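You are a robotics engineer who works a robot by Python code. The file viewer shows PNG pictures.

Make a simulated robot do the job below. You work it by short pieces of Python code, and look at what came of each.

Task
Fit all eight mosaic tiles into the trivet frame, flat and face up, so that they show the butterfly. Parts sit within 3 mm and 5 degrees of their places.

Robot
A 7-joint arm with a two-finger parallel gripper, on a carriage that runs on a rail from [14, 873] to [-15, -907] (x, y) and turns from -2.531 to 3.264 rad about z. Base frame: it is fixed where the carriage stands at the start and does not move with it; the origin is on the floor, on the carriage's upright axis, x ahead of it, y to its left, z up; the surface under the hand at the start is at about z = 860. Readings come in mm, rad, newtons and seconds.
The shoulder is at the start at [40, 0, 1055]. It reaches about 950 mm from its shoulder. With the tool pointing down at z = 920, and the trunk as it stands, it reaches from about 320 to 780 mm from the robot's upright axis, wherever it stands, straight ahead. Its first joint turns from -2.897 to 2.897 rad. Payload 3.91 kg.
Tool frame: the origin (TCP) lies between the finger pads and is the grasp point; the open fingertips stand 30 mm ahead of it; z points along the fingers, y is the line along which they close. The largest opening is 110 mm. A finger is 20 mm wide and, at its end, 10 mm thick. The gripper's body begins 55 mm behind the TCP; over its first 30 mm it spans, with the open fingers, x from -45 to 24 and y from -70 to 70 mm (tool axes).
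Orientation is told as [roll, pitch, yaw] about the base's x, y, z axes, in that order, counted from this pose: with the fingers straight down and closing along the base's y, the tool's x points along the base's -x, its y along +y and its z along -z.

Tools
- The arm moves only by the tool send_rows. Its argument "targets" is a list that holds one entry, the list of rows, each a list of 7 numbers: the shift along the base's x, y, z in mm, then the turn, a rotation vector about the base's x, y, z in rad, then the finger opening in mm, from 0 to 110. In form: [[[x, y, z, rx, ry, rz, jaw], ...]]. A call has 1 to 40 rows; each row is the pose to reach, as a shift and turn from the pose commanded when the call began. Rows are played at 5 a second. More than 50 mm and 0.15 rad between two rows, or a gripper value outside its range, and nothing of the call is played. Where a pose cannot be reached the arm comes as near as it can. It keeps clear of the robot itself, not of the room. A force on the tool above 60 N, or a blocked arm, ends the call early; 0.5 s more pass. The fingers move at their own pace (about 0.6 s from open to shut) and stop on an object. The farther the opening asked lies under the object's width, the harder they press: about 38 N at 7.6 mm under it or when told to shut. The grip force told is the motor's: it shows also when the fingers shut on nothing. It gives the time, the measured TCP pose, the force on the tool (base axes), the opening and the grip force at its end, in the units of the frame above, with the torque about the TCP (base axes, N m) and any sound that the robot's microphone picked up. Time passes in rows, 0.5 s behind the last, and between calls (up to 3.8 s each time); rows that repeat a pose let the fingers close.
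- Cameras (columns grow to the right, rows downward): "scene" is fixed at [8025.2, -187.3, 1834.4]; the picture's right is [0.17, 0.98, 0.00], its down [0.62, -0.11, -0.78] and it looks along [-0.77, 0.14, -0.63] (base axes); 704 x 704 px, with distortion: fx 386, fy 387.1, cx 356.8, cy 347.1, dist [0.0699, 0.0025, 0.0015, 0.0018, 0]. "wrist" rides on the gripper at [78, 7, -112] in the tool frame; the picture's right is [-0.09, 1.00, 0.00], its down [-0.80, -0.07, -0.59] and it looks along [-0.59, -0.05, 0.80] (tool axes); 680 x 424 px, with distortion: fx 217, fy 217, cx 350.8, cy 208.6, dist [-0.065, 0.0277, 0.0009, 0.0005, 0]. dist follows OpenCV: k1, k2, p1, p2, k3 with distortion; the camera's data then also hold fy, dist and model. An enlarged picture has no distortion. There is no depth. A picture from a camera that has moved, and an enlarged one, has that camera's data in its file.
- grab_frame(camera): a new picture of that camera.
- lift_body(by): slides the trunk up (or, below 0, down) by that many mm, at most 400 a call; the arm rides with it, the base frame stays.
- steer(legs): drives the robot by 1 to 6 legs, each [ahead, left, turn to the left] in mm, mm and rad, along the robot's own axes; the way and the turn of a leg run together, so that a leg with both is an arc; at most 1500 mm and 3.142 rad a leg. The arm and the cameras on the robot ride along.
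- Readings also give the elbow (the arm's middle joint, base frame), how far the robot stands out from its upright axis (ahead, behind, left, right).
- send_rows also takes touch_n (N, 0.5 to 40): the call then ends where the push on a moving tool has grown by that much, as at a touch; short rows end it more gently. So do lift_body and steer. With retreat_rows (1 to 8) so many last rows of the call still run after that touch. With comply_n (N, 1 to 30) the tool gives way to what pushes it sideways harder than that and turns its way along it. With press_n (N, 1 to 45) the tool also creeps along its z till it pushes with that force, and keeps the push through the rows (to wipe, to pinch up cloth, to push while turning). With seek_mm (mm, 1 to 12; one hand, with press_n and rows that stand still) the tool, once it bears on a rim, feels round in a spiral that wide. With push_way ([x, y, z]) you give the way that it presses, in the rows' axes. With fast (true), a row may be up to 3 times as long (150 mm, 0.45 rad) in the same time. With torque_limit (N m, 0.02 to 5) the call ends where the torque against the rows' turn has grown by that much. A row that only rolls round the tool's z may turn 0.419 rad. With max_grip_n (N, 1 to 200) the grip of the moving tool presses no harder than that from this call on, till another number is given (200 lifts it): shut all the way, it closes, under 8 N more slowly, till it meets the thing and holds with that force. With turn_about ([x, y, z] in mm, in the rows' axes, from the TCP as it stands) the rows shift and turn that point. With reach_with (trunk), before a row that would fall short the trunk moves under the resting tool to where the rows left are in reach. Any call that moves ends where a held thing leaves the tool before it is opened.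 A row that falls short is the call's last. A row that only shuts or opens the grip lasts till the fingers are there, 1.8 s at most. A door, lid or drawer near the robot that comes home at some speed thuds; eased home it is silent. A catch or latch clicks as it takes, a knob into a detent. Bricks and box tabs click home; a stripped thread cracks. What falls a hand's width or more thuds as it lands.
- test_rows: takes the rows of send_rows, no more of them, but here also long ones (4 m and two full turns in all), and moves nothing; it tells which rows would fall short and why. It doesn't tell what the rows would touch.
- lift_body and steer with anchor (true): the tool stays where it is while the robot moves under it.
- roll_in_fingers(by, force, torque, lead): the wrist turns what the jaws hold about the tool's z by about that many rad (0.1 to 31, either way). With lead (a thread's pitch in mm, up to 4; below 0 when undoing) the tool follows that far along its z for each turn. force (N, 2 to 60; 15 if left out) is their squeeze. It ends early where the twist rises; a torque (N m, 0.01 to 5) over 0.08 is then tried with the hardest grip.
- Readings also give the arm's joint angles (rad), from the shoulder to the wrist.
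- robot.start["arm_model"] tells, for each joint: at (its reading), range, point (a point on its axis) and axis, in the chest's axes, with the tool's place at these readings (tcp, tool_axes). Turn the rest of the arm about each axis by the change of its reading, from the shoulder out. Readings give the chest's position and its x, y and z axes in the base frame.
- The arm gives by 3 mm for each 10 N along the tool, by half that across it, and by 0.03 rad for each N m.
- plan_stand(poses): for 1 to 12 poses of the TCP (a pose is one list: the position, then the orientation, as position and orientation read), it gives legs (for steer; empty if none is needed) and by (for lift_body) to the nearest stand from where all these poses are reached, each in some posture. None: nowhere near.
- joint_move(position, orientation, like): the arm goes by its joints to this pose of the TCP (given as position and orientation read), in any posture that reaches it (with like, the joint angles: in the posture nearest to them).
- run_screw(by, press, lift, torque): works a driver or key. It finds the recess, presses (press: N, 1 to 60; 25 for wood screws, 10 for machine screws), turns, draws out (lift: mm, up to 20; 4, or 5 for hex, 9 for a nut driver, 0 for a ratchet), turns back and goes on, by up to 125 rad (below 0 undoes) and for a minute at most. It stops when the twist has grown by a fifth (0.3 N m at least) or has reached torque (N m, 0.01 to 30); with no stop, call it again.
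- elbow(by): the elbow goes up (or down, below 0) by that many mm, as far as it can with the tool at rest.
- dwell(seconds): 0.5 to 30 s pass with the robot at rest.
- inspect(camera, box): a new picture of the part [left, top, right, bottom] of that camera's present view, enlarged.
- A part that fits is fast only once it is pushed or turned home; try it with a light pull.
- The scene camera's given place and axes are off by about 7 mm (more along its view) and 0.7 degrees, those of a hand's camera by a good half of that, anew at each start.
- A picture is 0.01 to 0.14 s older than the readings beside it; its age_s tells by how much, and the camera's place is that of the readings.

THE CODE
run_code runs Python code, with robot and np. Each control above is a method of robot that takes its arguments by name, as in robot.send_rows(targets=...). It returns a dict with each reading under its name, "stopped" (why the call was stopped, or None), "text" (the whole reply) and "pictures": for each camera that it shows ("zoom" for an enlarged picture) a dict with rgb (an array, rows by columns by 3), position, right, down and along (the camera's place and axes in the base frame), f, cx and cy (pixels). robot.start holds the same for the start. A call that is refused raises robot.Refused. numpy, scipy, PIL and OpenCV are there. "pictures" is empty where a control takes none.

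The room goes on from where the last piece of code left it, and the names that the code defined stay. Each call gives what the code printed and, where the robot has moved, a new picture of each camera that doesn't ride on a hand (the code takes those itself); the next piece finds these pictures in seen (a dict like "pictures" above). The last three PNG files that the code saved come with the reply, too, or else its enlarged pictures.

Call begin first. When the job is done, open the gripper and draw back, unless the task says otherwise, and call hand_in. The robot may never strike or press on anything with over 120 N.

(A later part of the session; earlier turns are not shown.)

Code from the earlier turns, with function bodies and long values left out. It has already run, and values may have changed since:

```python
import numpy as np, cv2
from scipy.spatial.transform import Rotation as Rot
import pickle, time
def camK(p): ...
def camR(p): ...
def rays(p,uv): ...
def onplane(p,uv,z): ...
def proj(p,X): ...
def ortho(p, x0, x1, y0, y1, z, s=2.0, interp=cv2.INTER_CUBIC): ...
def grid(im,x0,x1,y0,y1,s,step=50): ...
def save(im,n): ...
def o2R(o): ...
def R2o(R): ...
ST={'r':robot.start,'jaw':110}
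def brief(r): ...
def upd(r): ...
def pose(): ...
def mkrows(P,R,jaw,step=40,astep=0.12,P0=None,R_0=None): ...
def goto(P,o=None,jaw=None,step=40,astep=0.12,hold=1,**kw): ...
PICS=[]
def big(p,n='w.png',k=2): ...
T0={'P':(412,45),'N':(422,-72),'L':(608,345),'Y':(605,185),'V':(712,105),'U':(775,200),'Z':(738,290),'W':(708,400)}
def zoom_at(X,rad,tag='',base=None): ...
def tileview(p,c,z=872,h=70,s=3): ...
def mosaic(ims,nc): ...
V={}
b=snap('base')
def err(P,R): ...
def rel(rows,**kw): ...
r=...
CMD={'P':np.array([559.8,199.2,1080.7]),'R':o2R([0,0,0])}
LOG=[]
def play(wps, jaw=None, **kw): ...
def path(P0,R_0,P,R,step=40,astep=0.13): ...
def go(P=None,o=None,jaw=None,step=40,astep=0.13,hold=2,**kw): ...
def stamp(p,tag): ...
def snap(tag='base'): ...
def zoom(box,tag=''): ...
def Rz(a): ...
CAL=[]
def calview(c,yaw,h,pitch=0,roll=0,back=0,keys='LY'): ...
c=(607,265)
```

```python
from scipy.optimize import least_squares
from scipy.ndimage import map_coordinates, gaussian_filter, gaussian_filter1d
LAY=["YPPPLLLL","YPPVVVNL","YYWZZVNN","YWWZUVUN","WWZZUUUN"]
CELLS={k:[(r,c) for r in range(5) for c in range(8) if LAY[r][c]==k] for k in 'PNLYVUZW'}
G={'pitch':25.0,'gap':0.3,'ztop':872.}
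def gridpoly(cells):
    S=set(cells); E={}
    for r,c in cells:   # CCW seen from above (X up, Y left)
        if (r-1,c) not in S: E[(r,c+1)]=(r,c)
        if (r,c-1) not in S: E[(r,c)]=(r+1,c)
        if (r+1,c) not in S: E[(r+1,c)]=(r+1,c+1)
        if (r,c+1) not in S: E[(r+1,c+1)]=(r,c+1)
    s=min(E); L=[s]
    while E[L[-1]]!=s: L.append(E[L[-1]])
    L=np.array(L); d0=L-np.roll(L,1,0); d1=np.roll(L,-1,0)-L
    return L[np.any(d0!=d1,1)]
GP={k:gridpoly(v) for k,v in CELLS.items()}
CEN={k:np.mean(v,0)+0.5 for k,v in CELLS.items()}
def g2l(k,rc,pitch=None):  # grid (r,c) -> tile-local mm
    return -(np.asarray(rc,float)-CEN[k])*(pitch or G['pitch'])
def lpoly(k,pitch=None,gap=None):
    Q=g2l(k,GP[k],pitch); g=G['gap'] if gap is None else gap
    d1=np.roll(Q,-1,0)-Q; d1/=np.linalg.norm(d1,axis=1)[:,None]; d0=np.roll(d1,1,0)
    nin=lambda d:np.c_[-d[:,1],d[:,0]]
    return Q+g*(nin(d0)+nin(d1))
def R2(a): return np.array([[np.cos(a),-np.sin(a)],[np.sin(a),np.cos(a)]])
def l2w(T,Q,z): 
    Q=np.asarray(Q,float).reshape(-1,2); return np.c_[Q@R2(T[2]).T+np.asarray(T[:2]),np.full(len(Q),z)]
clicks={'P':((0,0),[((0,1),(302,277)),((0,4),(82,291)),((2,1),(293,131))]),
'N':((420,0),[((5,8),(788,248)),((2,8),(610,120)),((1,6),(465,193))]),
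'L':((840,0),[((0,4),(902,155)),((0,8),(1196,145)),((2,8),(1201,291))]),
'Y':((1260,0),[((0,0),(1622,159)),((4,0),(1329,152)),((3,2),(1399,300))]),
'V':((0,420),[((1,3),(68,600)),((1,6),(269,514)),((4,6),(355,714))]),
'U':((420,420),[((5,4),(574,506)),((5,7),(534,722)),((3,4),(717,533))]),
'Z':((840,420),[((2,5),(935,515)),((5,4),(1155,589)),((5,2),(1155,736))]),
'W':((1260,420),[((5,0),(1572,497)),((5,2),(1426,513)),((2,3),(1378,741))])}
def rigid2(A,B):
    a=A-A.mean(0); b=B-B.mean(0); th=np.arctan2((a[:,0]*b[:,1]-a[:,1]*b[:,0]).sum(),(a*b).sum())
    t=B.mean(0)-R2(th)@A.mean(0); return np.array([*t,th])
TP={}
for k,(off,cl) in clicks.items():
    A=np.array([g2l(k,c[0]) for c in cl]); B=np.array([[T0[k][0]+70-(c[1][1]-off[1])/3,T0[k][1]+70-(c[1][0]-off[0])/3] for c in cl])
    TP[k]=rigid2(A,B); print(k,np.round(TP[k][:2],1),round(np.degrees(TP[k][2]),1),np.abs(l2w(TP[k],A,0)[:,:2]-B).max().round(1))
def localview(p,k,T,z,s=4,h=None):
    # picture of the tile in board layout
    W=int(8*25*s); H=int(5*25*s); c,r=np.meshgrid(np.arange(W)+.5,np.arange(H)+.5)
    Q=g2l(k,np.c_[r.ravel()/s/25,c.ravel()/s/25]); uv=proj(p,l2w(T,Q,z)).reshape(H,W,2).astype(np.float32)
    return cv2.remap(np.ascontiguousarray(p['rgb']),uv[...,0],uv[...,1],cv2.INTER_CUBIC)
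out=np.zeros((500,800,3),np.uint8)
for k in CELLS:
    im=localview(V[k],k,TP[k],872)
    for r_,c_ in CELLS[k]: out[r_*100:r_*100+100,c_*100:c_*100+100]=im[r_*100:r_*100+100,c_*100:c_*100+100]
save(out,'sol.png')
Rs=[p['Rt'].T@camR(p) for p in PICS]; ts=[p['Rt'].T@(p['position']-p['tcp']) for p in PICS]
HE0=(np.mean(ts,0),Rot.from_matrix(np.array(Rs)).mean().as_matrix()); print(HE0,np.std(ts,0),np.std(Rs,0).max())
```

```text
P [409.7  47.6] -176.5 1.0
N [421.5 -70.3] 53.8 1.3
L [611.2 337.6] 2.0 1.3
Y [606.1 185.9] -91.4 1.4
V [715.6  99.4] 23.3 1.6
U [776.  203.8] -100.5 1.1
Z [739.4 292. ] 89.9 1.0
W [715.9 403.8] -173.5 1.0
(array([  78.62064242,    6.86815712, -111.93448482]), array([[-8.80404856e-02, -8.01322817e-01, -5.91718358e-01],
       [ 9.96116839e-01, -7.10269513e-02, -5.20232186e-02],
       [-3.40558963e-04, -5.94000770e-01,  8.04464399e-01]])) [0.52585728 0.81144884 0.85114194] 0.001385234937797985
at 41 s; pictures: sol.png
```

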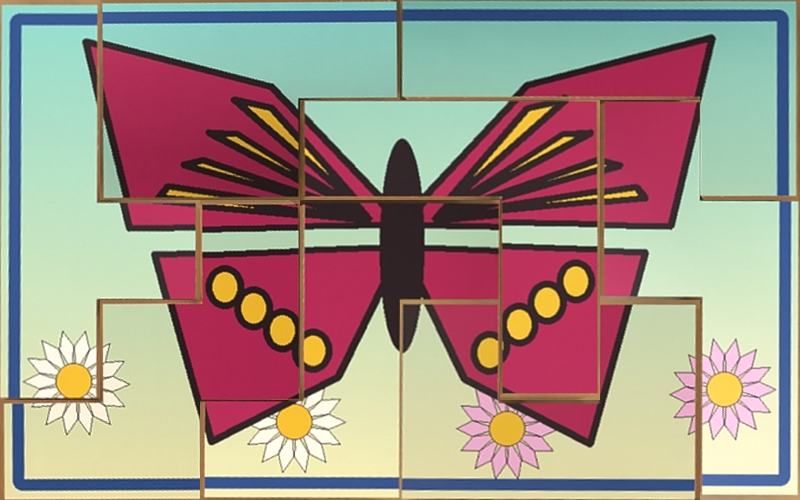

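```python
def woodness(c):
    c=np.asarray(c,float); s=c.sum(-1)+1e-6; r=c[...,0]/s; g=c[...,1]/s; b=c[...,2]/s
    # wood: r-b > .14, g between
    f=(g-b)/np.maximum(r-b,1e-3)
    w=np.clip((r-b-0.11)/0.05,0,1)*np.clip((f-0.12)/0.15,0,1)*np.clip((0.78-f)/0.1,0,1)*np.clip((0.42-(r-b))/0.05,0,1)
    return w
def sample(img,uv):
    return np.stack([map_coordinates(img[...,i],[uv[...,1],uv[...,0]],order=1,mode='nearest') for i in range(3)],-1)
def edge_samples(Q,sp=1.5,mar=1.5):
    E=[]
    for i in range(len(Q)):
        a=Q[i]; b=Q[(i+1)%len(Q)]; L=np.linalg.norm(b-a); d=(b-a)/L
        for t in np.arange(mar,L-mar+1e-6,sp): E.append((i,*(a+d*t),d[1],-d[0]))
    return np.array(E)
def find_edges(p,k,tow,rng,outside='wood'):
    # tow: local 2d -> world 3d ; returns edge index, local pt, normal, found uv, ok
    img=p['rgb'].astype(np.float32); E=edge_samples(lpoly(k)); st=0.05 if rng<1.6 else 0.1
    s=np.arange(-rng-1.2,rng+1.2+1e-6,st)
    L=E[:,None,1:3]+s[None,:,None]*E[:,None,3:5]
    uv=proj(p,tow(L.reshape(-1,2))).reshape(len(E),len(s),2)
    H,W=img.shape[:2]; inside=((uv[...,0]>1)&(uv[...,0]<W-2)&(uv[...,1]>1)&(uv[...,1]<H-2)).all(1)
    C=sample(img,uv); ppm=np.linalg.norm(uv[:,-1]-uv[:,0],axis=1)/(s[-1]-s[0])
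    res=[]
    for i in np.where(inside)[0]:
        sg=0.6/ppm[i]/st; n=int(min(1.15/st,max(2,2.0/ppm[i]/st)))
        c=C[i]; g=np.linalg.norm(gaussian_filter1d(c,sg,axis=0,order=1),axis=1)
        w=woodness(c); j=np.arange(n,len(s)-n); j=j[np.abs(s[j])<=rng]
        sc=g[j]*(w[j+n]*(1-w[j-n]) if outside=='wood' else 1)
        pk=(g[j]>=g[j-1])&(g[j]>=g[j+1]); sc=sc*pk
        m=np.argmax(sc)
        if sc[m]/st/ppm[i]<6: continue
        jj=j[m]; den=g[jj-1]-2*g[jj]+g[jj+1]; dj=0.5*(g[jj-1]-g[jj+1])/den if den<0 else 0
        u=uv[i,jj]+dj*(uv[i,jj+1]-uv[i,jj-1])/2
        res.append((E[i,0],*u))
    return np.array(res).reshape(-1,3)
def edge_res(Q,ed,loc):
    i=ed[:,0].astype(int); d=np.roll(Q,-1,0)-Q; d/=np.linalg.norm(d,axis=1)[:,None]; n=np.c_[d[:,1],-d[:,0]]
    return ((loc-Q[i])*n[i]).sum(1)
def w2l(T,X): return (np.asarray(X)[:,:2]-np.asarray(T[:2]))@R2(T[2])
def fit_h(p,k,T,z,rngs=(6,3,1.5,0.8)):
    # affine-free homography fit; returns edges
    h=np.zeros(8)
    def warp(Q,h):
        Q=np.asarray(Q); w=1+(Q@h[6:8])/2500
        return (Q+Q@h[2:6].reshape(2,2)/50+h[:2])/w[:,None]
    for rng in rngs:
        ed=find_edges(p,k,lambda Q:l2w(T,warp(Q,h),z),rng)
        if len(ed)<30: return None
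        loc=w2l(T,onplane(p,ed[:,1:],z))
        f=lambda h:np.r_[edge_res(warp(lpoly(k),h),ed,loc),h[2:]*(1.5 if rng>2 else 0.2)]
        h=least_squares(f,h,loss='cauchy',f_scale=max(0.1,rng/6)).x
    r=f(h)[:len(ed)]
    return ed,r,h
OBS=[]
for vi,vs in enumerate(CAL):
    for p in vs[1:]:
        k=p['tag']; o=fit_h(p,k,TP[k],872)
        if o is None: print(vi,k,'none'); continue
        ed,r,h=o; ok=np.abs(r)<0.35; OBS.append((vi,k,p,ed[ok])); print(vi,k,len(ed),ok.sum(),r[ok].std().round(3),np.round(h,2), round(p['f']))
def draw(p,ed):
    im=cv2.resize(p['rgb'],None,fx=2,fy=2,interpolation=cv2.INTER_CUBIC)
    for e in ed: cv2.circle(im,(int(round(e[1]*2+.5)),int(round(e[2]*2+.5))),1,(0,255,0),-1)
    return im
save(draw(OBS[1][2],OBS[1][3]),'e.png')
for vs in CAL:
    p=vs[0]; print(np.round(p['cR'].T@(p['position']-p['cP']),1), np.round(Rot.from_matrix(p['cR'].T@camR(p)@HE0[1].T).as_rotvec(),4))
```

```text
0 L 188 188 0.068 [-0.07  0.52 -0.89 -0.23 -0.01 -0.61  0.44 -0.22] 1177
0 Y 186 182 0.046 [-1.24 -0.24 -0.89 -0.16  0.11 -1.09  0.07  0.1 ] 1217
1 L 190 190 0.071 [-0.58 -0.57 -1.28 -0.2  -0.05 -0.96  0.45 -0.21] 852
1 Y 186 183 0.047 [-1.28 -0.48 -1.24 -0.11  0.06 -1.45  0.06  0.11] 901
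2 L 189 189 0.051 [-2.4   0.23 -0.97 -0.33 -0.13 -0.68  0.44 -0.12] 1455
2 Y 187 183 0.043 [-0.59 -2.25 -0.69 -0.05  0.2  -0.93  0.02  0.05] 989
3 L 174 174 0.079 [-5.58 -0.53 -0.68  0.12 -0.03 -0.8  -0.28  0.03] 1725
3 Y 167 165 0.042 [ 0.26 -5.21 -0.75 -0.08  0.2  -0.76 -0.03  0.02] 995
3 Z 156 155 0.066 [-2.73  5.9  -1.02 -0.13 -0.02 -1.07  0.19  0.05] 1571
4 L 173 165 0.041 [-1.42  1.45 -1.   -0.25 -0.08 -0.84  0.43 -0.15] 1172
4 Y 155 153 0.048 [-2.29 -1.41 -0.81 -0.08  0.08 -1.03  0.04 -0.02] 894
5 L 190 190 0.077 [ 0.34 -0.01 -0.8   0.05  0.08 -0.74 -0.14 -0.04] 1078
5 Y 126 125 0.046 [-0.83  0.31 -0.78 -0.18  0.15 -1.08  0.08  0.01] 1125
6 L 190 190 0.084 [ 0.51 -1.66 -0.61 -0.23 -0.01 -0.52  0.47 -0.25] 1009
6 Y 185 182 0.046 [ 1.28  0.63 -0.71 -0.19  0.13 -0.79  0.06  0.  ] 1464
7 L 135 133 0.037 [ 1.33 -3.75 -0.81 -0.01 -0.08 -0.62 -0.01 -0.05] 985
7 Y 118 116 0.034 [ 3.04  1.92 -0.92 -0.06 -0.02 -0.83  0.08  0.21] 1757
7 V 181 172 0.093 [-0.57 -4.24 -0.84 -0.2  -0.15 -0.78  0.2   0.02] 2167
8 L 189 189 0.088 [ 1.71 -1.16 -0.28 -0.21  0.04 -0.25  0.38 -0.23] 920
8 Y 186 182 0.039 [ 1.64  1.6  -0.44 -0.2   0.18 -0.52  0.04  0.02] 1614
9 L 190 189 0.066 [ 0.99 -0.34 -0.94 -0.26  0.01 -0.69  0.47 -0.17] 1162
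9 Y 186 184 0.049 [-0.43  0.83 -0.81 -0.19  0.11 -1.03 -0.01  0.08] 1306
[  78.2    6.5 -110.9] [-0.0032  0.0019 -0.0024]
[  78.9    6.8 -109.9] [-0.0021  0.002  -0.0029]
[  80.9    5.4 -112.1] [ 0.0007 -0.0032 -0.0071]
[  78.8    9.  -112.2] [-0.0016  0.0008 -0.0039]
[  79.4    7.3 -112.7] [-0.0029 -0.0017 -0.003 ]
[  79.3    5.9 -112.8] [-0.0064  0.0017  0.0001]
[  80.5    6.3 -111.6] [-0.001  -0.0025 -0.0004]
[  78.1    7.  -112.7] [ 0.0017  0.0003 -0.0021]
[  79.8    6.3 -114.8] [-0.003  -0.0023 -0.0018]
[  77.6    6.1 -112.2] [-0.0033 -0.0011 -0.0014]
at 41 s; pictures: e.png
```

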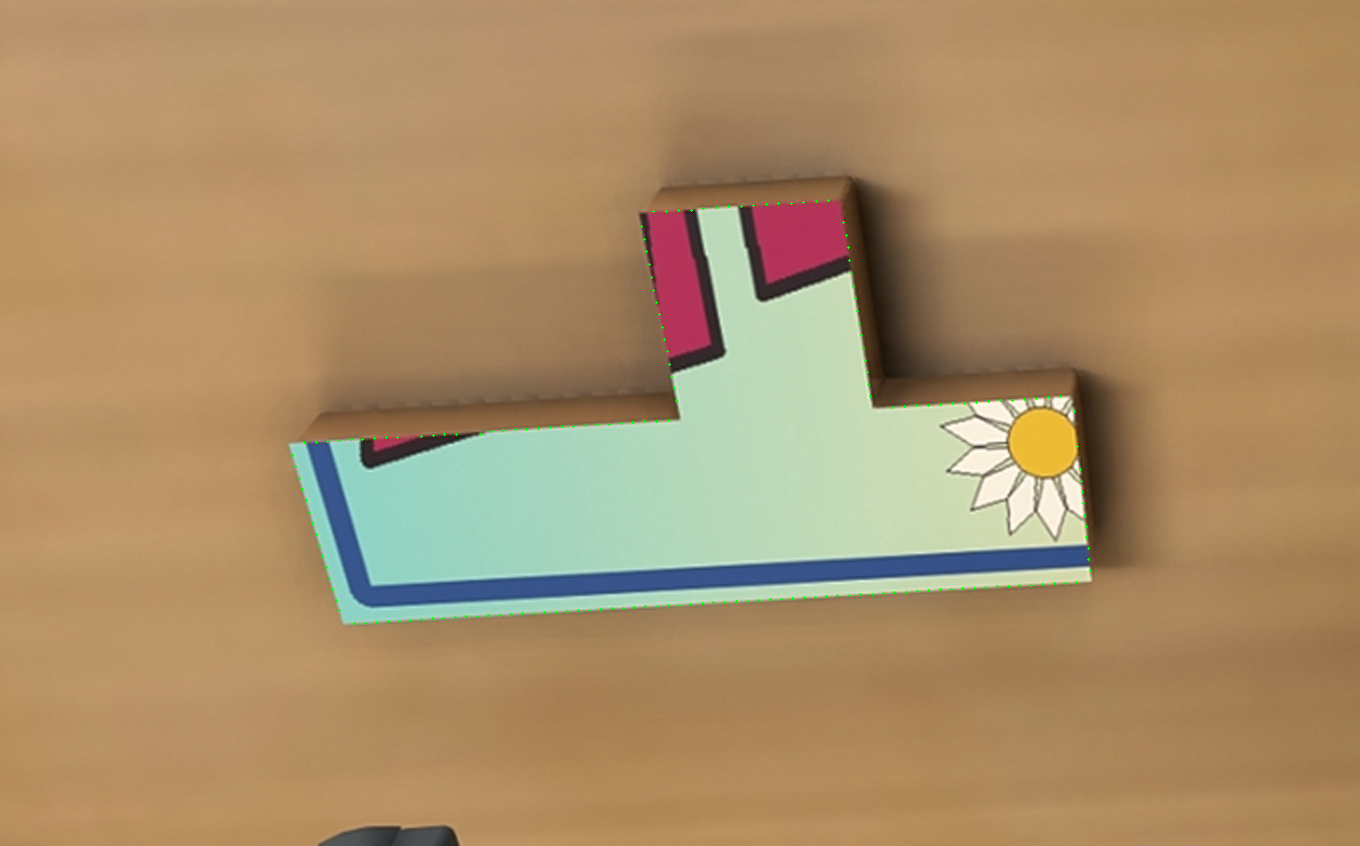

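```python
def rv(v): return Rot.from_rotvec(v).as_matrix()
def setcam(p,C,Rc):
    q=dict(p); q['position']=C; q['right'],q['down'],q['along']=Rc[:,0],Rc[:,1],Rc[:,2]; return q
def nrm(p,uv):
    K,D=camK(p); n=cv2.undistortPointsIter(np.asarray(uv,float).reshape(-1,1,2),K,D,None,None,(3,50,1e-9)).reshape(-1,2); return np.c_[n,np.ones(len(n))]
def bundle(OBS,views,sp=0.5,sr=0.003,he=None,verbose=True):
    keys=sorted(set(o[1] for o in OBS)); nv=len(views)
    NR=[nrm(o[2],o[3][:,1:]) for o in OBS]
    def unpack(x):
        return x[:3],x[3:6],x[6],x[7],x[8],x[9:12],{k:x[12+3*i:15+3*i] for i,k in enumerate(keys)},x[12+3*len(keys):].reshape(nv,6)
    def f(x):
        dt,dr,pitch,gap,z,r0,tp,dv=unpack(x); out=[]
        cams=[]
        for v,d in zip(views,dv):
            Rt=rv(d[3:])@v['cR']@rv(r0); cams.append((v['cP']+d[:3]+Rt@(HE0[0]+dt),Rt@rv(dr)@HE0[1]))
        for o,n in zip(OBS,NR):
            C,Rc=cams[o[0]]; d=n@Rc.T; X=C+d*((z-C[2])/d[:,2])[:,None]
            out.append(edge_res(lpoly(o[1],pitch,gap),o[3],w2l(tp[o[1]],X))/0.15)
        out+= [(dv[:,:3]/sp).ravel(),(dv[:,3:]/sr).ravel(),dt/4,dr/0.007,r0/1e-5]
        return np.concatenate(out)
    x0=np.r_[np.zeros(6),25,0.3,872,np.zeros(3),np.concatenate([TP[k] for k in keys]),np.zeros(6*nv)]
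    s=least_squares(f,x0,x_scale='jac',max_nfev=30)
    cov=np.linalg.inv(s.jac.T@s.jac); u=unpack(s.x); sd=unpack(np.sqrt(np.diag(cov)))
    n=sum(len(o[3]) for o in OBS)
    if verbose:
        print('rms mm',(s.fun[:n]*0.15).std())
        for nme,a,b in zip(['dt','dr','pitch','gap','z'],u,sd): print(nme,np.round(a,4),np.round(b,4))
        print(u[6]); print(np.round(u[7]*[1,1,1,1000,1000,1000],2))
    return u
u=bundle(OBS,[vs[0] for vs in CAL])
```

```text
rms mm 0.06623914752918683
dt [ 1.6196 -1.5709  5.3184] [0.5612 0.4502 1.6703]
dr [ 0.0019 -0.0051 -0.0052] [0.001  0.0011 0.0037]
pitch 24.3479 0.113
gap 0.3562 0.0046
z 870.9607 1.0831
{'L': array([6.09932930e+02, 3.34804193e+02, 3.95753918e-02]), 'V': array([7.13031235e+02, 9.95137423e+01, 4.10366500e-01]), 'Y': array([605.62821032, 185.61151129,  -1.593406  ]), 'Z': array([736.50340212, 288.36228544,   1.56934224])}
[[ 0.43  0.24 -1.29 -0.98 -0.77  0.11]
 [-0.1   0.42  0.57 -0.53  0.77 -0.16]
 [ 0.16 -1.26  0.04 -0.65 -5.89  4.57]
 [-0.61  0.93 -0.57 -3.07 -2.43  1.21]
 [-0.15 -0.28  1.43  1.37  0.3   0.24]
 [ 0.3  -0.27  0.78  3.72  3.84 -2.76]
 [-0.02  0.57 -0.82  0.23  0.37 -1.86]
 [ 0.09 -0.22 -0.3   0.91  4.39 -1.2 ]
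 [-0.39 -0.12  0.62  2.23 -3.01  1.2 ]
 [ 0.29 -0.01 -0.47  3.23 -3.81 -0.11]]
at 41 s; pictures: none, as the robot has not moved
```

```python
def src(p,wc,wr,wk):
    Rk=camR(p)@HE0[1].T; Pk=p['position']-Rk@np.array([78.3,7,-112.])
    w=np.array([wc,wr,wk],float); w/=w.sum()
    P=w[0]*p['cP']+w[1]*p['tcp']+w[2]*Pk
    R=Rot.from_matrix(np.array([p['cR'],p['Rt'],Rk])).mean(weights=w).as_matrix()
    return {'cP':P,'cR':R}
OB2=[(o[0],o[1],o[2],o[3][::2]) for o in OBS]
for w in [(1,0,0),(0,1,0),(0,0,1),(1,1,1),(1,0,1)]:
    u=bundle(OB2,[src(vs[0],*w) for vs in CAL],sp=0.8,verbose=False)
    print(w,np.round(u[0],2),np.round(u[1],4),round(u[2],3),round(u[4],2),np.round(np.sqrt((u[7]**2).mean(0))*[1,1,1,1000,1000,1000],2))
for vs in CAL[:4]:
    for p in vs: print(p['position'],p['tcp'],p['along'],p['age_s'])
```

```text
(1, 0, 0) [ 1.42 -1.54  5.55] [ 0.0018 -0.005  -0.0046] 24.305 871.23 [0.33 0.58 0.84 2.03 2.66 1.9 ]
(0, 1, 0) [ 1.27 -1.45  4.  ] [ 0.0042 -0.0042  0.0012] 24.393 871.89 [0.51 0.58 0.86 1.92 1.72 1.08]
(0, 0, 1) [ 2.13 -1.01  3.34] [ 0.0039 -0.0045  0.0025] 24.563 870.59 [0.47 0.5  1.03 1.42 1.46 0.67]
(1, 1, 1) [ 1.61 -1.34  4.29] [ 0.0033 -0.0045 -0.0003] 24.421 871.24 [0.26 0.3  0.71 1.63 1.78 0.94]
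(1, 0, 1) [ 1.78 -1.28  4.44] [ 0.0028 -0.0047 -0.0011] 24.434 870.91 [0.17 0.4  0.72 1.68 1.93 1.01]
[ 504.   264.5 1170.9] [ 582.5  258.8 1060.1] [ 0.5903 -0.048  -0.8057] 0.028
[ 504.   264.5 1170.9] [ 582.5  258.8 1060.1] [ 0.5903 -0.048  -0.8057] 0.028
[ 504.   264.5 1170.9] [ 582.5  258.8 1060.1] [ 0.5903 -0.048  -0.8057] 0.028
[ 530.7  264.8 1089.9] [610.  258.7 979.6] [ 0.5903 -0.0487 -0.8058] 0.025
[ 530.7  264.8 1089.9] [610.  258.7 979.6] [ 0.5903 -0.0487 -0.8058] 0.025
[ 530.7  264.8 1089.9] [610.  258.7 979.6] [ 0.5903 -0.0487 -0.8058] 0.025
[ 527.2  195.7 1172.1] [ 591.7  240.7 1060.3] [ 0.486   0.3461 -0.8025] 0.019
[ 527.2  195.7 1172.1] [ 591.7  240.7 1060.3] [ 0.486   0.3461 -0.8025] 0.019
[ 527.2  195.7 1172.1] [ 591.7  240.7 1060.3] [ 0.486   0.3461 -0.8025] 0.019
[ 597.   151.6 1202.2] [ 609.3  229.6 1090.1] [ 0.0901  0.5863 -0.805 ] 0.046
[ 597.   151.6 1202.2] [ 609.3  229.6 1090.1] [ 0.0901  0.5863 -0.805 ] 0.046
[ 597.   151.6 1202.2] [ 609.3  229.6 1090.1] [ 0.0901  0.5863 -0.805 ] 0.046
[ 597.   151.6 1202.2] [ 609.3  229.6 1090.1] [ 0.0901  0.5863 -0.805 ] 0.046
at 41 s; pictures: none, as the robot has not moved
```

```python
HE={'t':HE0[0]+np.array([1.6,-1.3,4.3]),'R':rv([0.0033,-0.0045,-0.0003])@HE0[1]}
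G.update(pitch=24.42,gap=0.355,ztop=871.2)
def toolcam(p): return setcam(p,HE['t'],HE['R'])
go([470,20,1060],[0,0,0])
FING=[]
for j in [110,80,50,24,0]:
    go(jaw=j,hold=4); b=snap(); row=[]
    for sgn in (-1,1):
        uv=proj(toolcam(b),[[0,sgn*(j/2+4),22]])[0]
        z=zoom([uv[0]-56,uv[1]-35,uv[0]+57,uv[1]+35],'fing'); row.append(z)
    FING.append((j,ST['r']['gripper_width'],row)); print(j,ST['r']['gripper_width'],ST['r']['grip_force'])
go(jaw=110,hold=3)
def fdraw(z,j,sgn):
    im=z['rgb'].copy(); q=toolcam(z)
    pts=np.array([[10,sgn*j/2,30],[-10,sgn*j/2,30],[10,sgn*(j/2+10),30],[10,sgn*j/2,0]])
    for u_ in proj(q,pts): cv2.circle(im,(int(round(u_[0])),int(round(u_[1]))),2,(255,0,0),-1)
    return im
save(mosaic([fdraw(f[2][i],f[1],(-1,1)[i]) for f in FING[:3] for i in (0,1)],2),'f1.png')
save(mosaic([fdraw(f[2][i],f[1],(-1,1)[i]) for f in FING[3:] for i in (0,1)],2),'f2.png')
```

```text
110 110.2 0.0
80 80.1 0.0
50 50.0 0.0
24 24.3 0.1
0 0.0 29.8
at 52 s; pictures: scene, f1.png, f2.png
```

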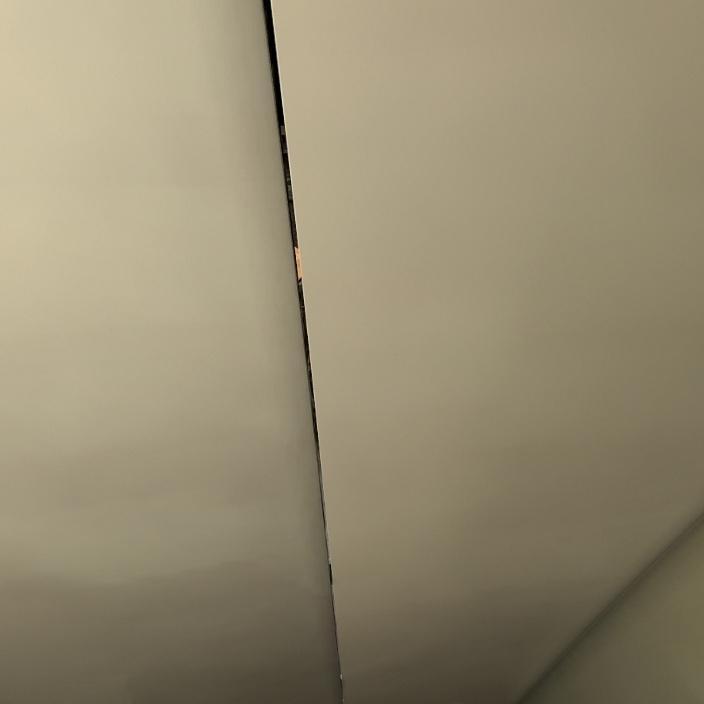

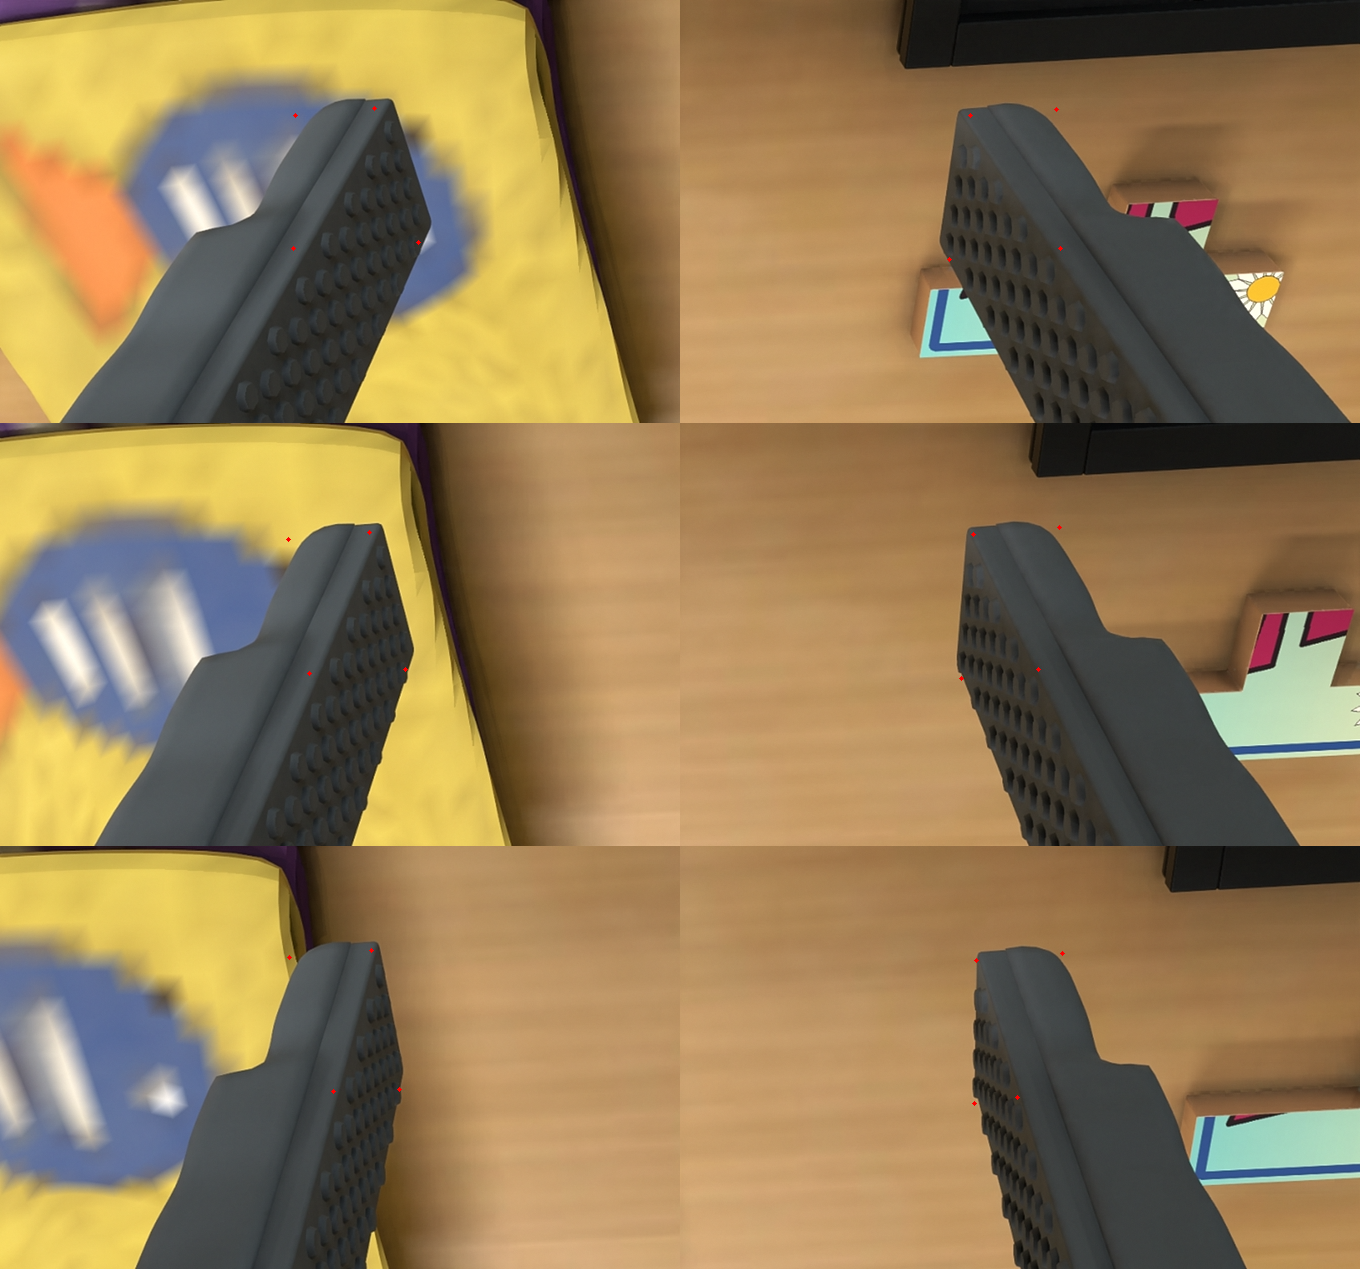

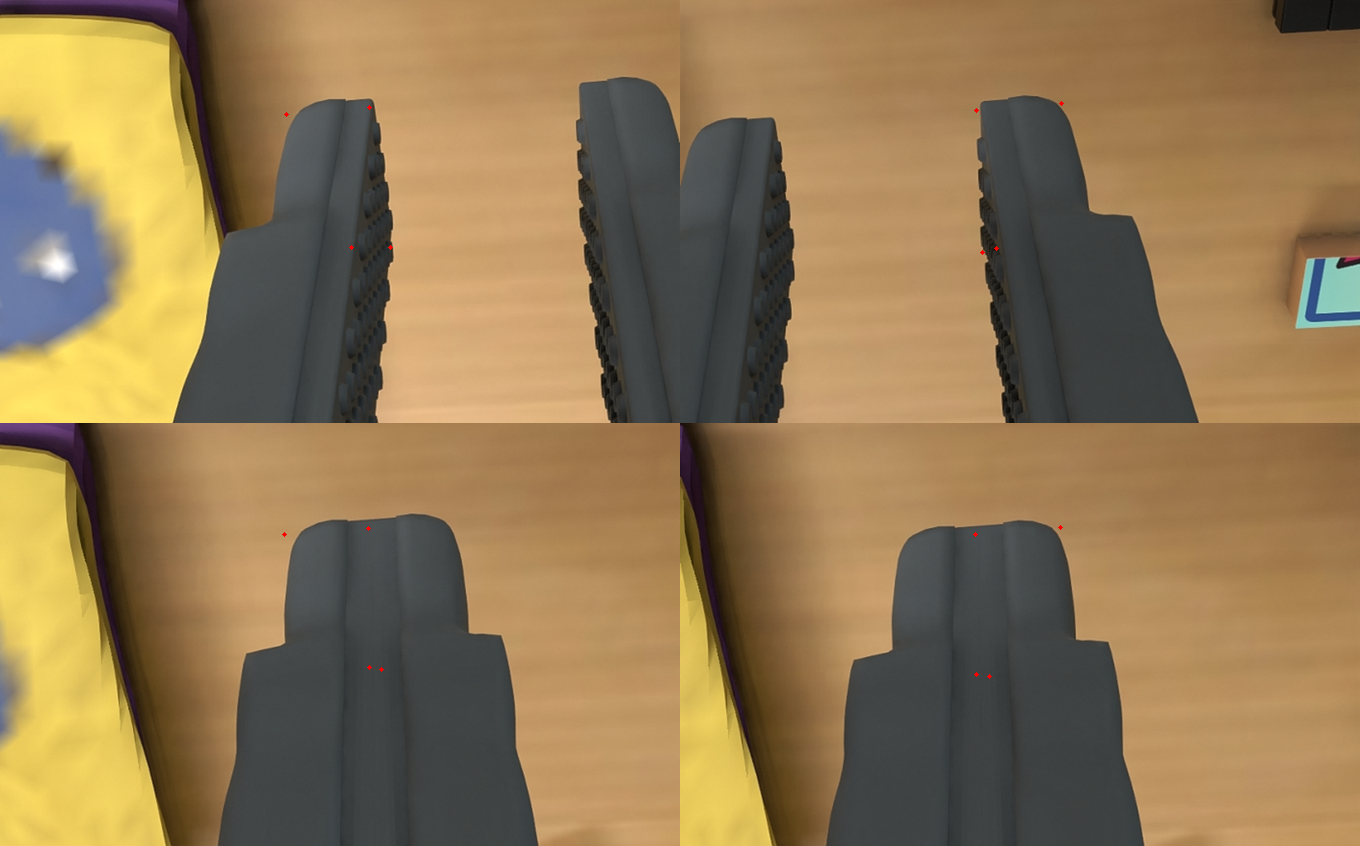

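```python
near=[(0,0,392,100),(0,1,279,110),(1,0,381,101),(1,1,288,105),(2,0,378,96),(2,1,298,106),(3,0,373,100),(3,1,301,102)]
far=[(0,0,432,224),(0,1,260,241),(1,0,414,227),(1,1,278,245),(2,0,403,224)]
def ff(x,L):
    out=[]
    for i,s,u_,v_ in L:
        sg=(-1,1)[s]; j=FING[i][0]
        X=np.array([x[0],x[1],x[2]])+rv([x[5],0,x[4]])@np.array([0,sg*(j/2+x[3]),0])
        out+=list(proj(toolcam(FING[i][2][s]),[X])[0]-[u_,v_])
    return np.r_[out,x[4:6]*100]
for L in (near,far):
    s=least_squares(ff,[10,0,30,0,0,0],args=(L,)); print(np.round(s.x,3),np.round(s.fun,1))
FV=[]
for P,o in [([440,235,1000],[0,0,0]),([455,200,1010],[0,0,1.57]),([455,270,1010],[0,0,-1.57])]:
    go(P,o); b=snap(); vs=[b]
    for X in [(392,130),(392,335),(518,130),(518,335)]:
        z=zoom_at([*X,868],28,'Fc',b); vs.append(z)
    FV.append(vs)
save(mosaic([z['rgb'] for z in FV[0][1:]],2),'f1.png')
save(mosaic([z['rgb'] for z in FV[1][1:] if z is not None],2),'f2.png')
big(FV[0][0])
```

```text
[7.4410e+00 3.4000e-01 3.6915e+01 8.0400e-01 2.0000e-03 1.0000e-03] [-0.2 -0.4  0.  -0.4  0.3  0.1  0.  -0.2  0.1  0.5 -0.1  0.7 -0.3 -0.5
  0.   0.1  0.2  0.1]
[-1.2103e+01  3.0100e-01  3.7182e+01  9.1200e-01  4.0000e-03 -3.0000e-03] [-0.1 -0.8  0.3  3.9  0.   0.6 -0.3 -5.1  0.1  1.5  0.4 -0.3]
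at 62 s; pictures: scene, f1.png, f2.png, w.png
```

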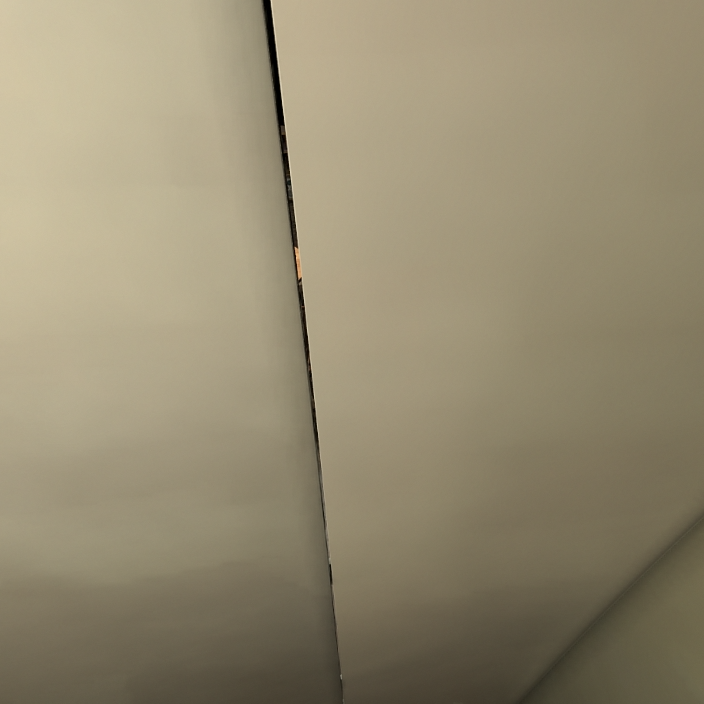

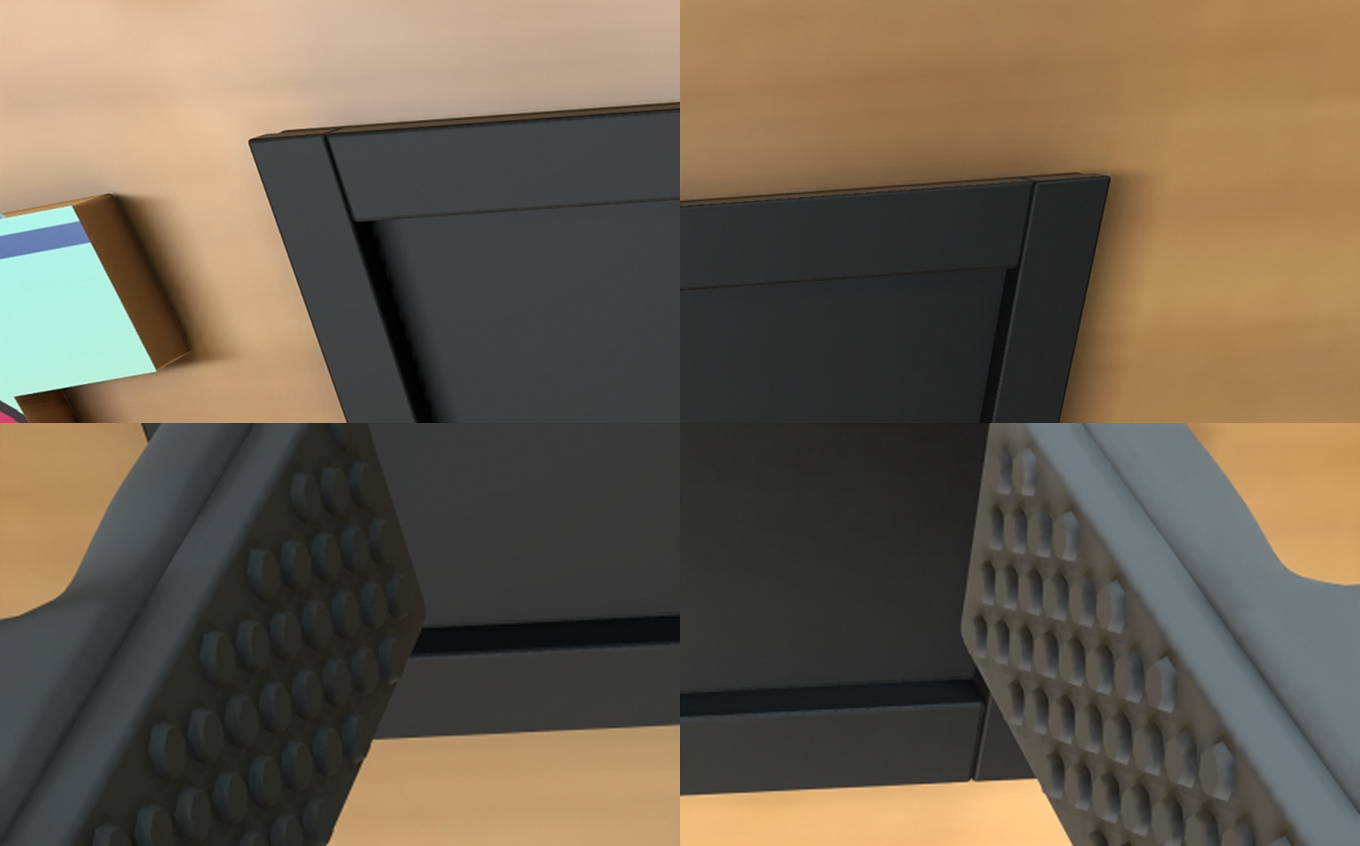

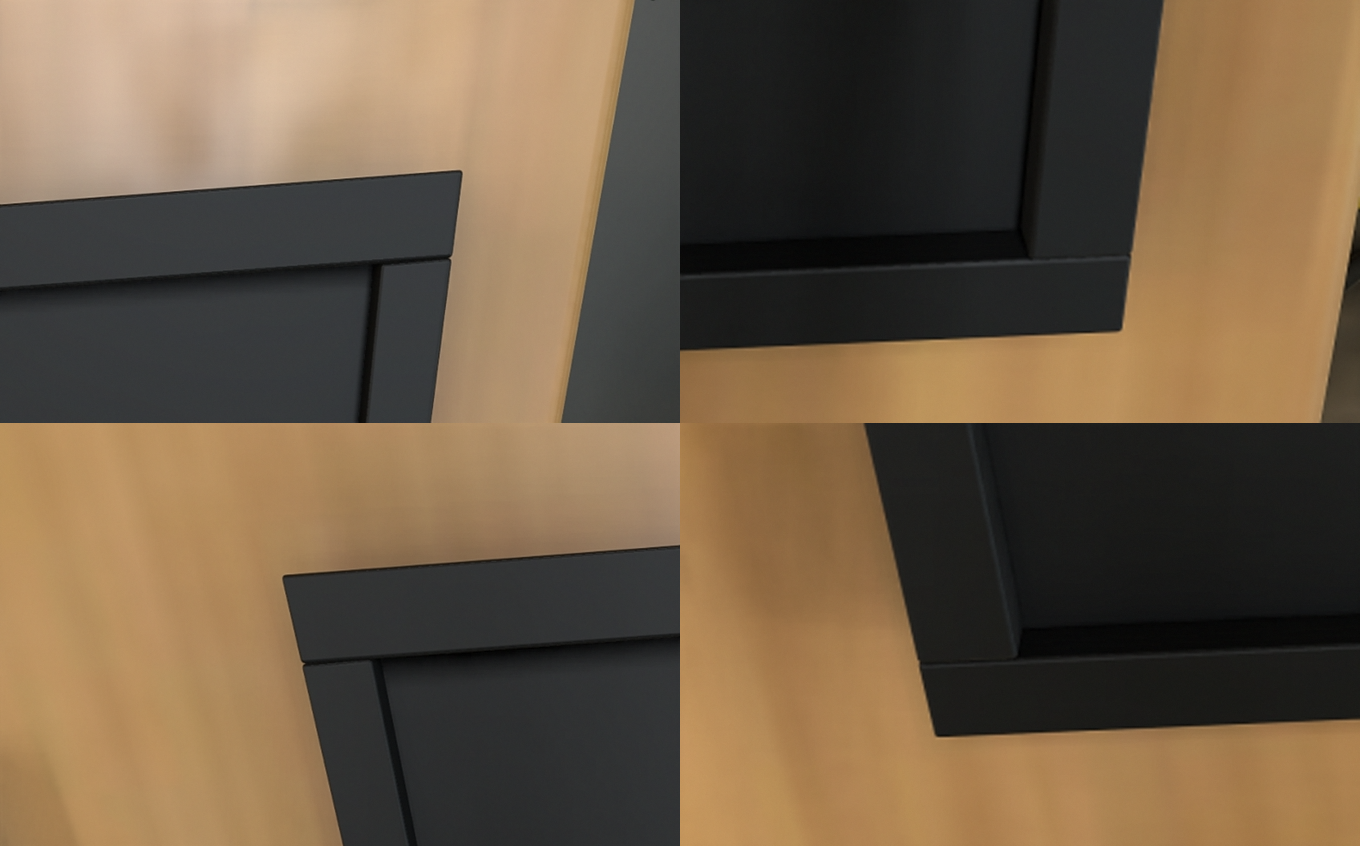

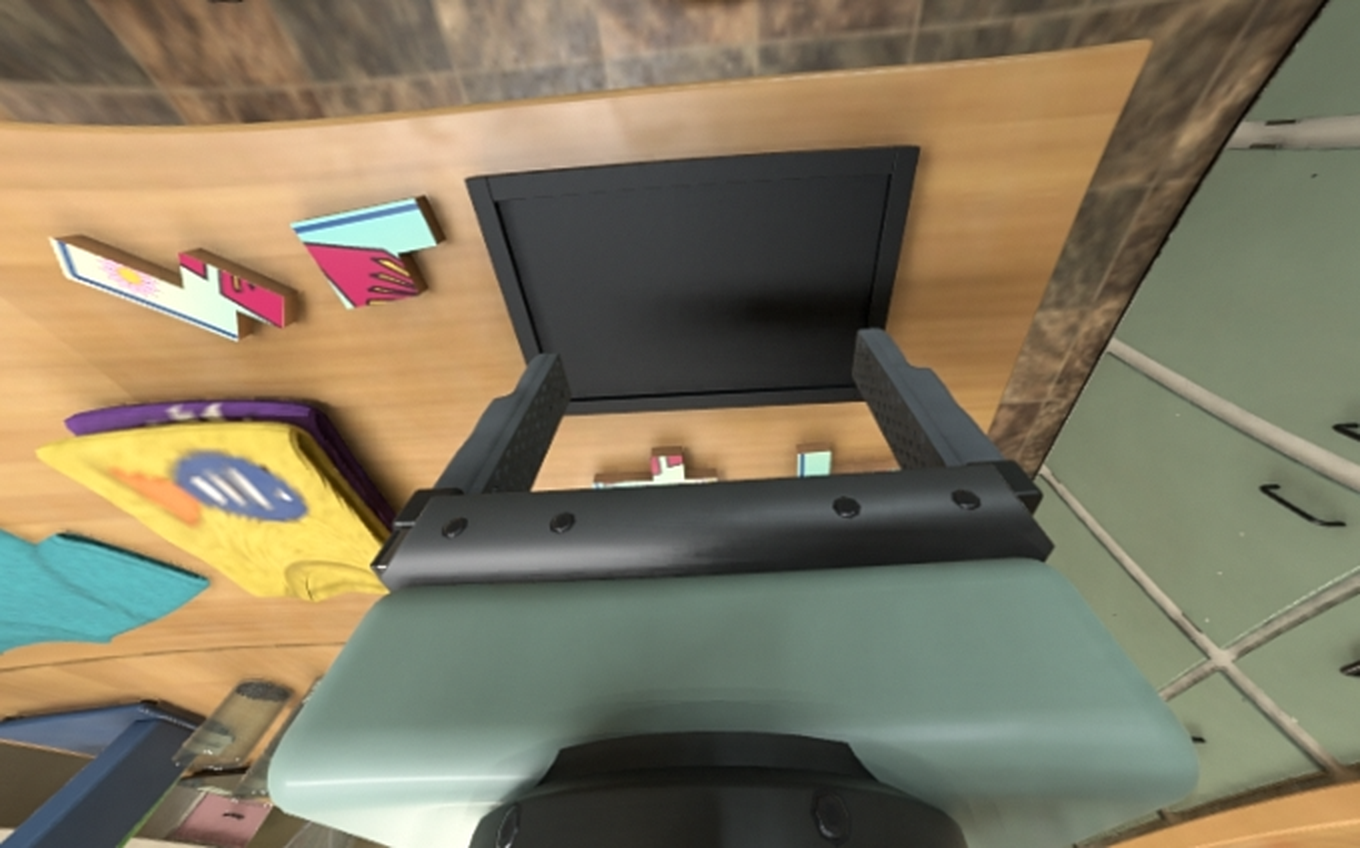

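```python
def still(n=4):
    return play([(CMD['P'],CMD['R'])]*n)
def probe(z0,zmin,fmax=5,step=1.0,verbose=True):
    P=CMD['P'].copy(); P[2]=z0; go(P,step=15); f0=np.array(still(5)['ft_force']); L=[]
    z=z0
    while z>zmin:
        z-=step; P[2]=z; r=play([(P.copy(),CMD['R'])]*3); f=np.array(r['ft_force'])-f0; L.append((z,*f,r['position'][2]))
        if f[2]>fmax: break
        if f[2]>1: step=min(step,0.5)
    L=np.array(L)
    if verbose: print(np.round(L[-7:],1))
    return L
go([480,50,980],[0,0,0],jaw=3)
go([500,50,925])
t=time.time()
L=probe(905,880,fmax=7); print(time.time()-t, ST['r']['text'])
b=snap(); TOUCH=[(b,[zoom_at([*TP['P'][:2],870],45,'P',b)])]
go([500,50,925]); big(b)
```

```text
[[ 8.900e+02 -2.000e-01 -4.000e-01  3.000e-01  8.912e+02]
 [ 8.895e+02  0.000e+00  1.000e+00  8.000e-01  8.899e+02]
 [ 8.890e+02  1.000e+00  4.000e-01  2.500e+00  8.900e+02]
 [ 8.885e+02  8.000e-01 -2.000e-01  2.000e+00  8.900e+02]
 [ 8.880e+02  3.000e-01  0.000e+00  3.400e+00  8.900e+02]
 [ 8.875e+02  1.000e-01  0.000e+00  6.300e+00  8.900e+02]
 [ 8.870e+02  2.000e-01  3.000e-01  8.800e+00  8.900e+02]]
21.588518619537354 t: 92.6
position: [500.5, 51.0, 890.0]
orientation: [0.002, 0.001, 0.0]
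ft_force: [0.1, 0.0, 8.4]
mean force: [-0.12, 0.61, 7.71]
wrist_torque: [-0.06, -0.02, -0.01]
gripper_width: 3.5
grip_force: 0.1
joint angles: [0.33, 0.567, -0.035, 1.913, 0.031, 0.665, -0.384]
elbow: [263.1, 143.0, 1354.6]
joints allow a turn about the tool's z of: [4.189, -3.491]
trunk travel left (down, up): [-500.0, 90.0]
robot x, y, heading: [5.4, 220.7, -0.001]
stands out: [554.0, 209.0, 865.0, 1339.0]
chest position: [3.1, 220.3, 1053.9]
chest axes: [[1.0, 0.0015, 0.0003], [-0.0015, 1.0, -0.0001], [-0.0003, 0.0001, 1.0]]
at 93 s; pictures: scene, w.png
```

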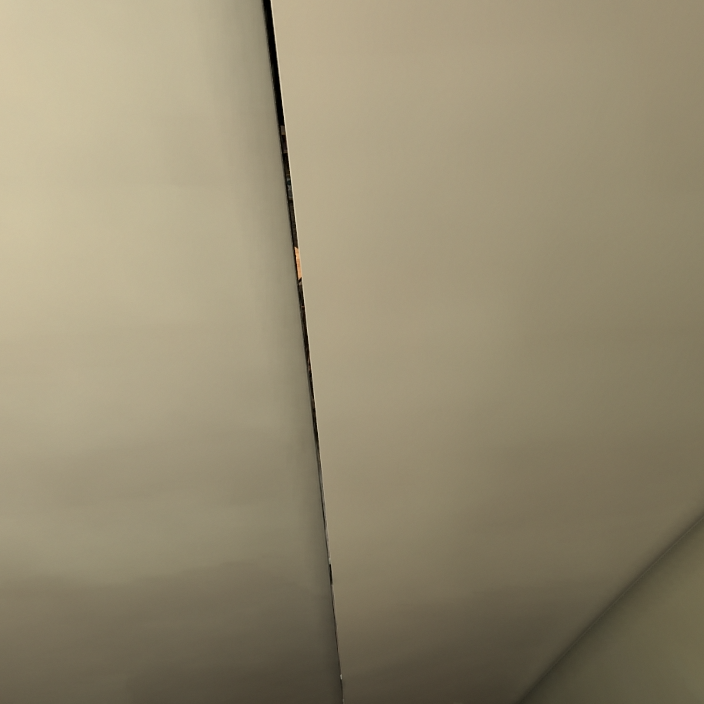

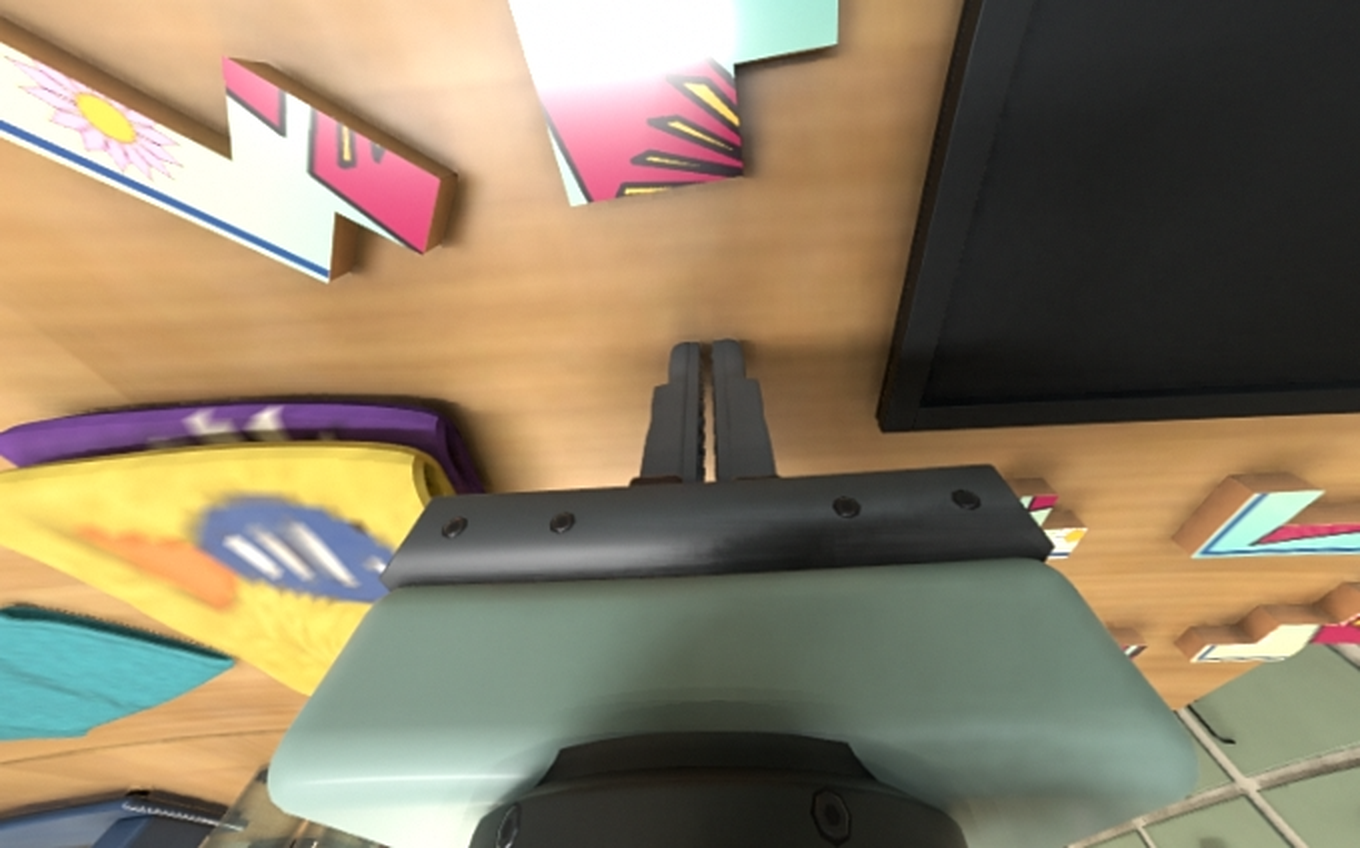

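```python
np.set_printoptions(suppress=True,linewidth=150)
def F_(r):
    for l in r['text'].split('\n'):
        if l.startswith('mean force'): return np.array(eval(l.split(':')[1]))
    return np.array(r['ft_force'])
def probe(z0,zmin,fmax=5,step=1.0,verbose=True):
    P=CMD['P'].copy(); P[2]=z0; go(P,step=15); f0=F_(still(6)); L=[]
    z=z0
    while z>zmin:
        z-=step; P[2]=z; r=play([(P.copy(),CMD['R'])]*4); f=F_(r)-f0; L.append((z,*f,r['position'][2]))
        if f[2]>fmax: break
        if f[2]>1: step=min(step,0.5)
    L=np.array(L)
    if verbose: print(np.round(L[-6:],1))
    return L
go([500,50,930]); go([415,42,930]); L=probe(910,890); go([415,42,935])
go([455,235,935]); L=probe(900,885); go([455,235,935])
go([455,125,935]); L=probe(908,885); b=snap(); go([455,125,935])
big(b)
```

```text
[[904.   -0.1   0.1  -0.4 904.1]
 [903.    0.    0.2  -0.5 904.8]
 [902.   -0.2   0.4  -0.3 904. ]
 [901.    0.1   0.1  -0.5 904.1]
 [900.   -0.2  -0.2   0.  901.4]
 [899.   -0.7   2.3   5.5 901.4]]
[[899.   -0.3  -0.2   2.2 901.1]
 [898.5   0.2   0.2   2.1 901.1]
 [898.   -0.7   0.3   6.  901.1]]
[[907.    0.2  -0.   -0.1 908.2]
 [906.    0.6   0.3   1.2 906.7]
 [905.5  -0.    0.2   2.7 906.7]
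 [905.   -0.1   2.1   5.5 906.7]]
at 124 s; pictures: scene, w.png
```

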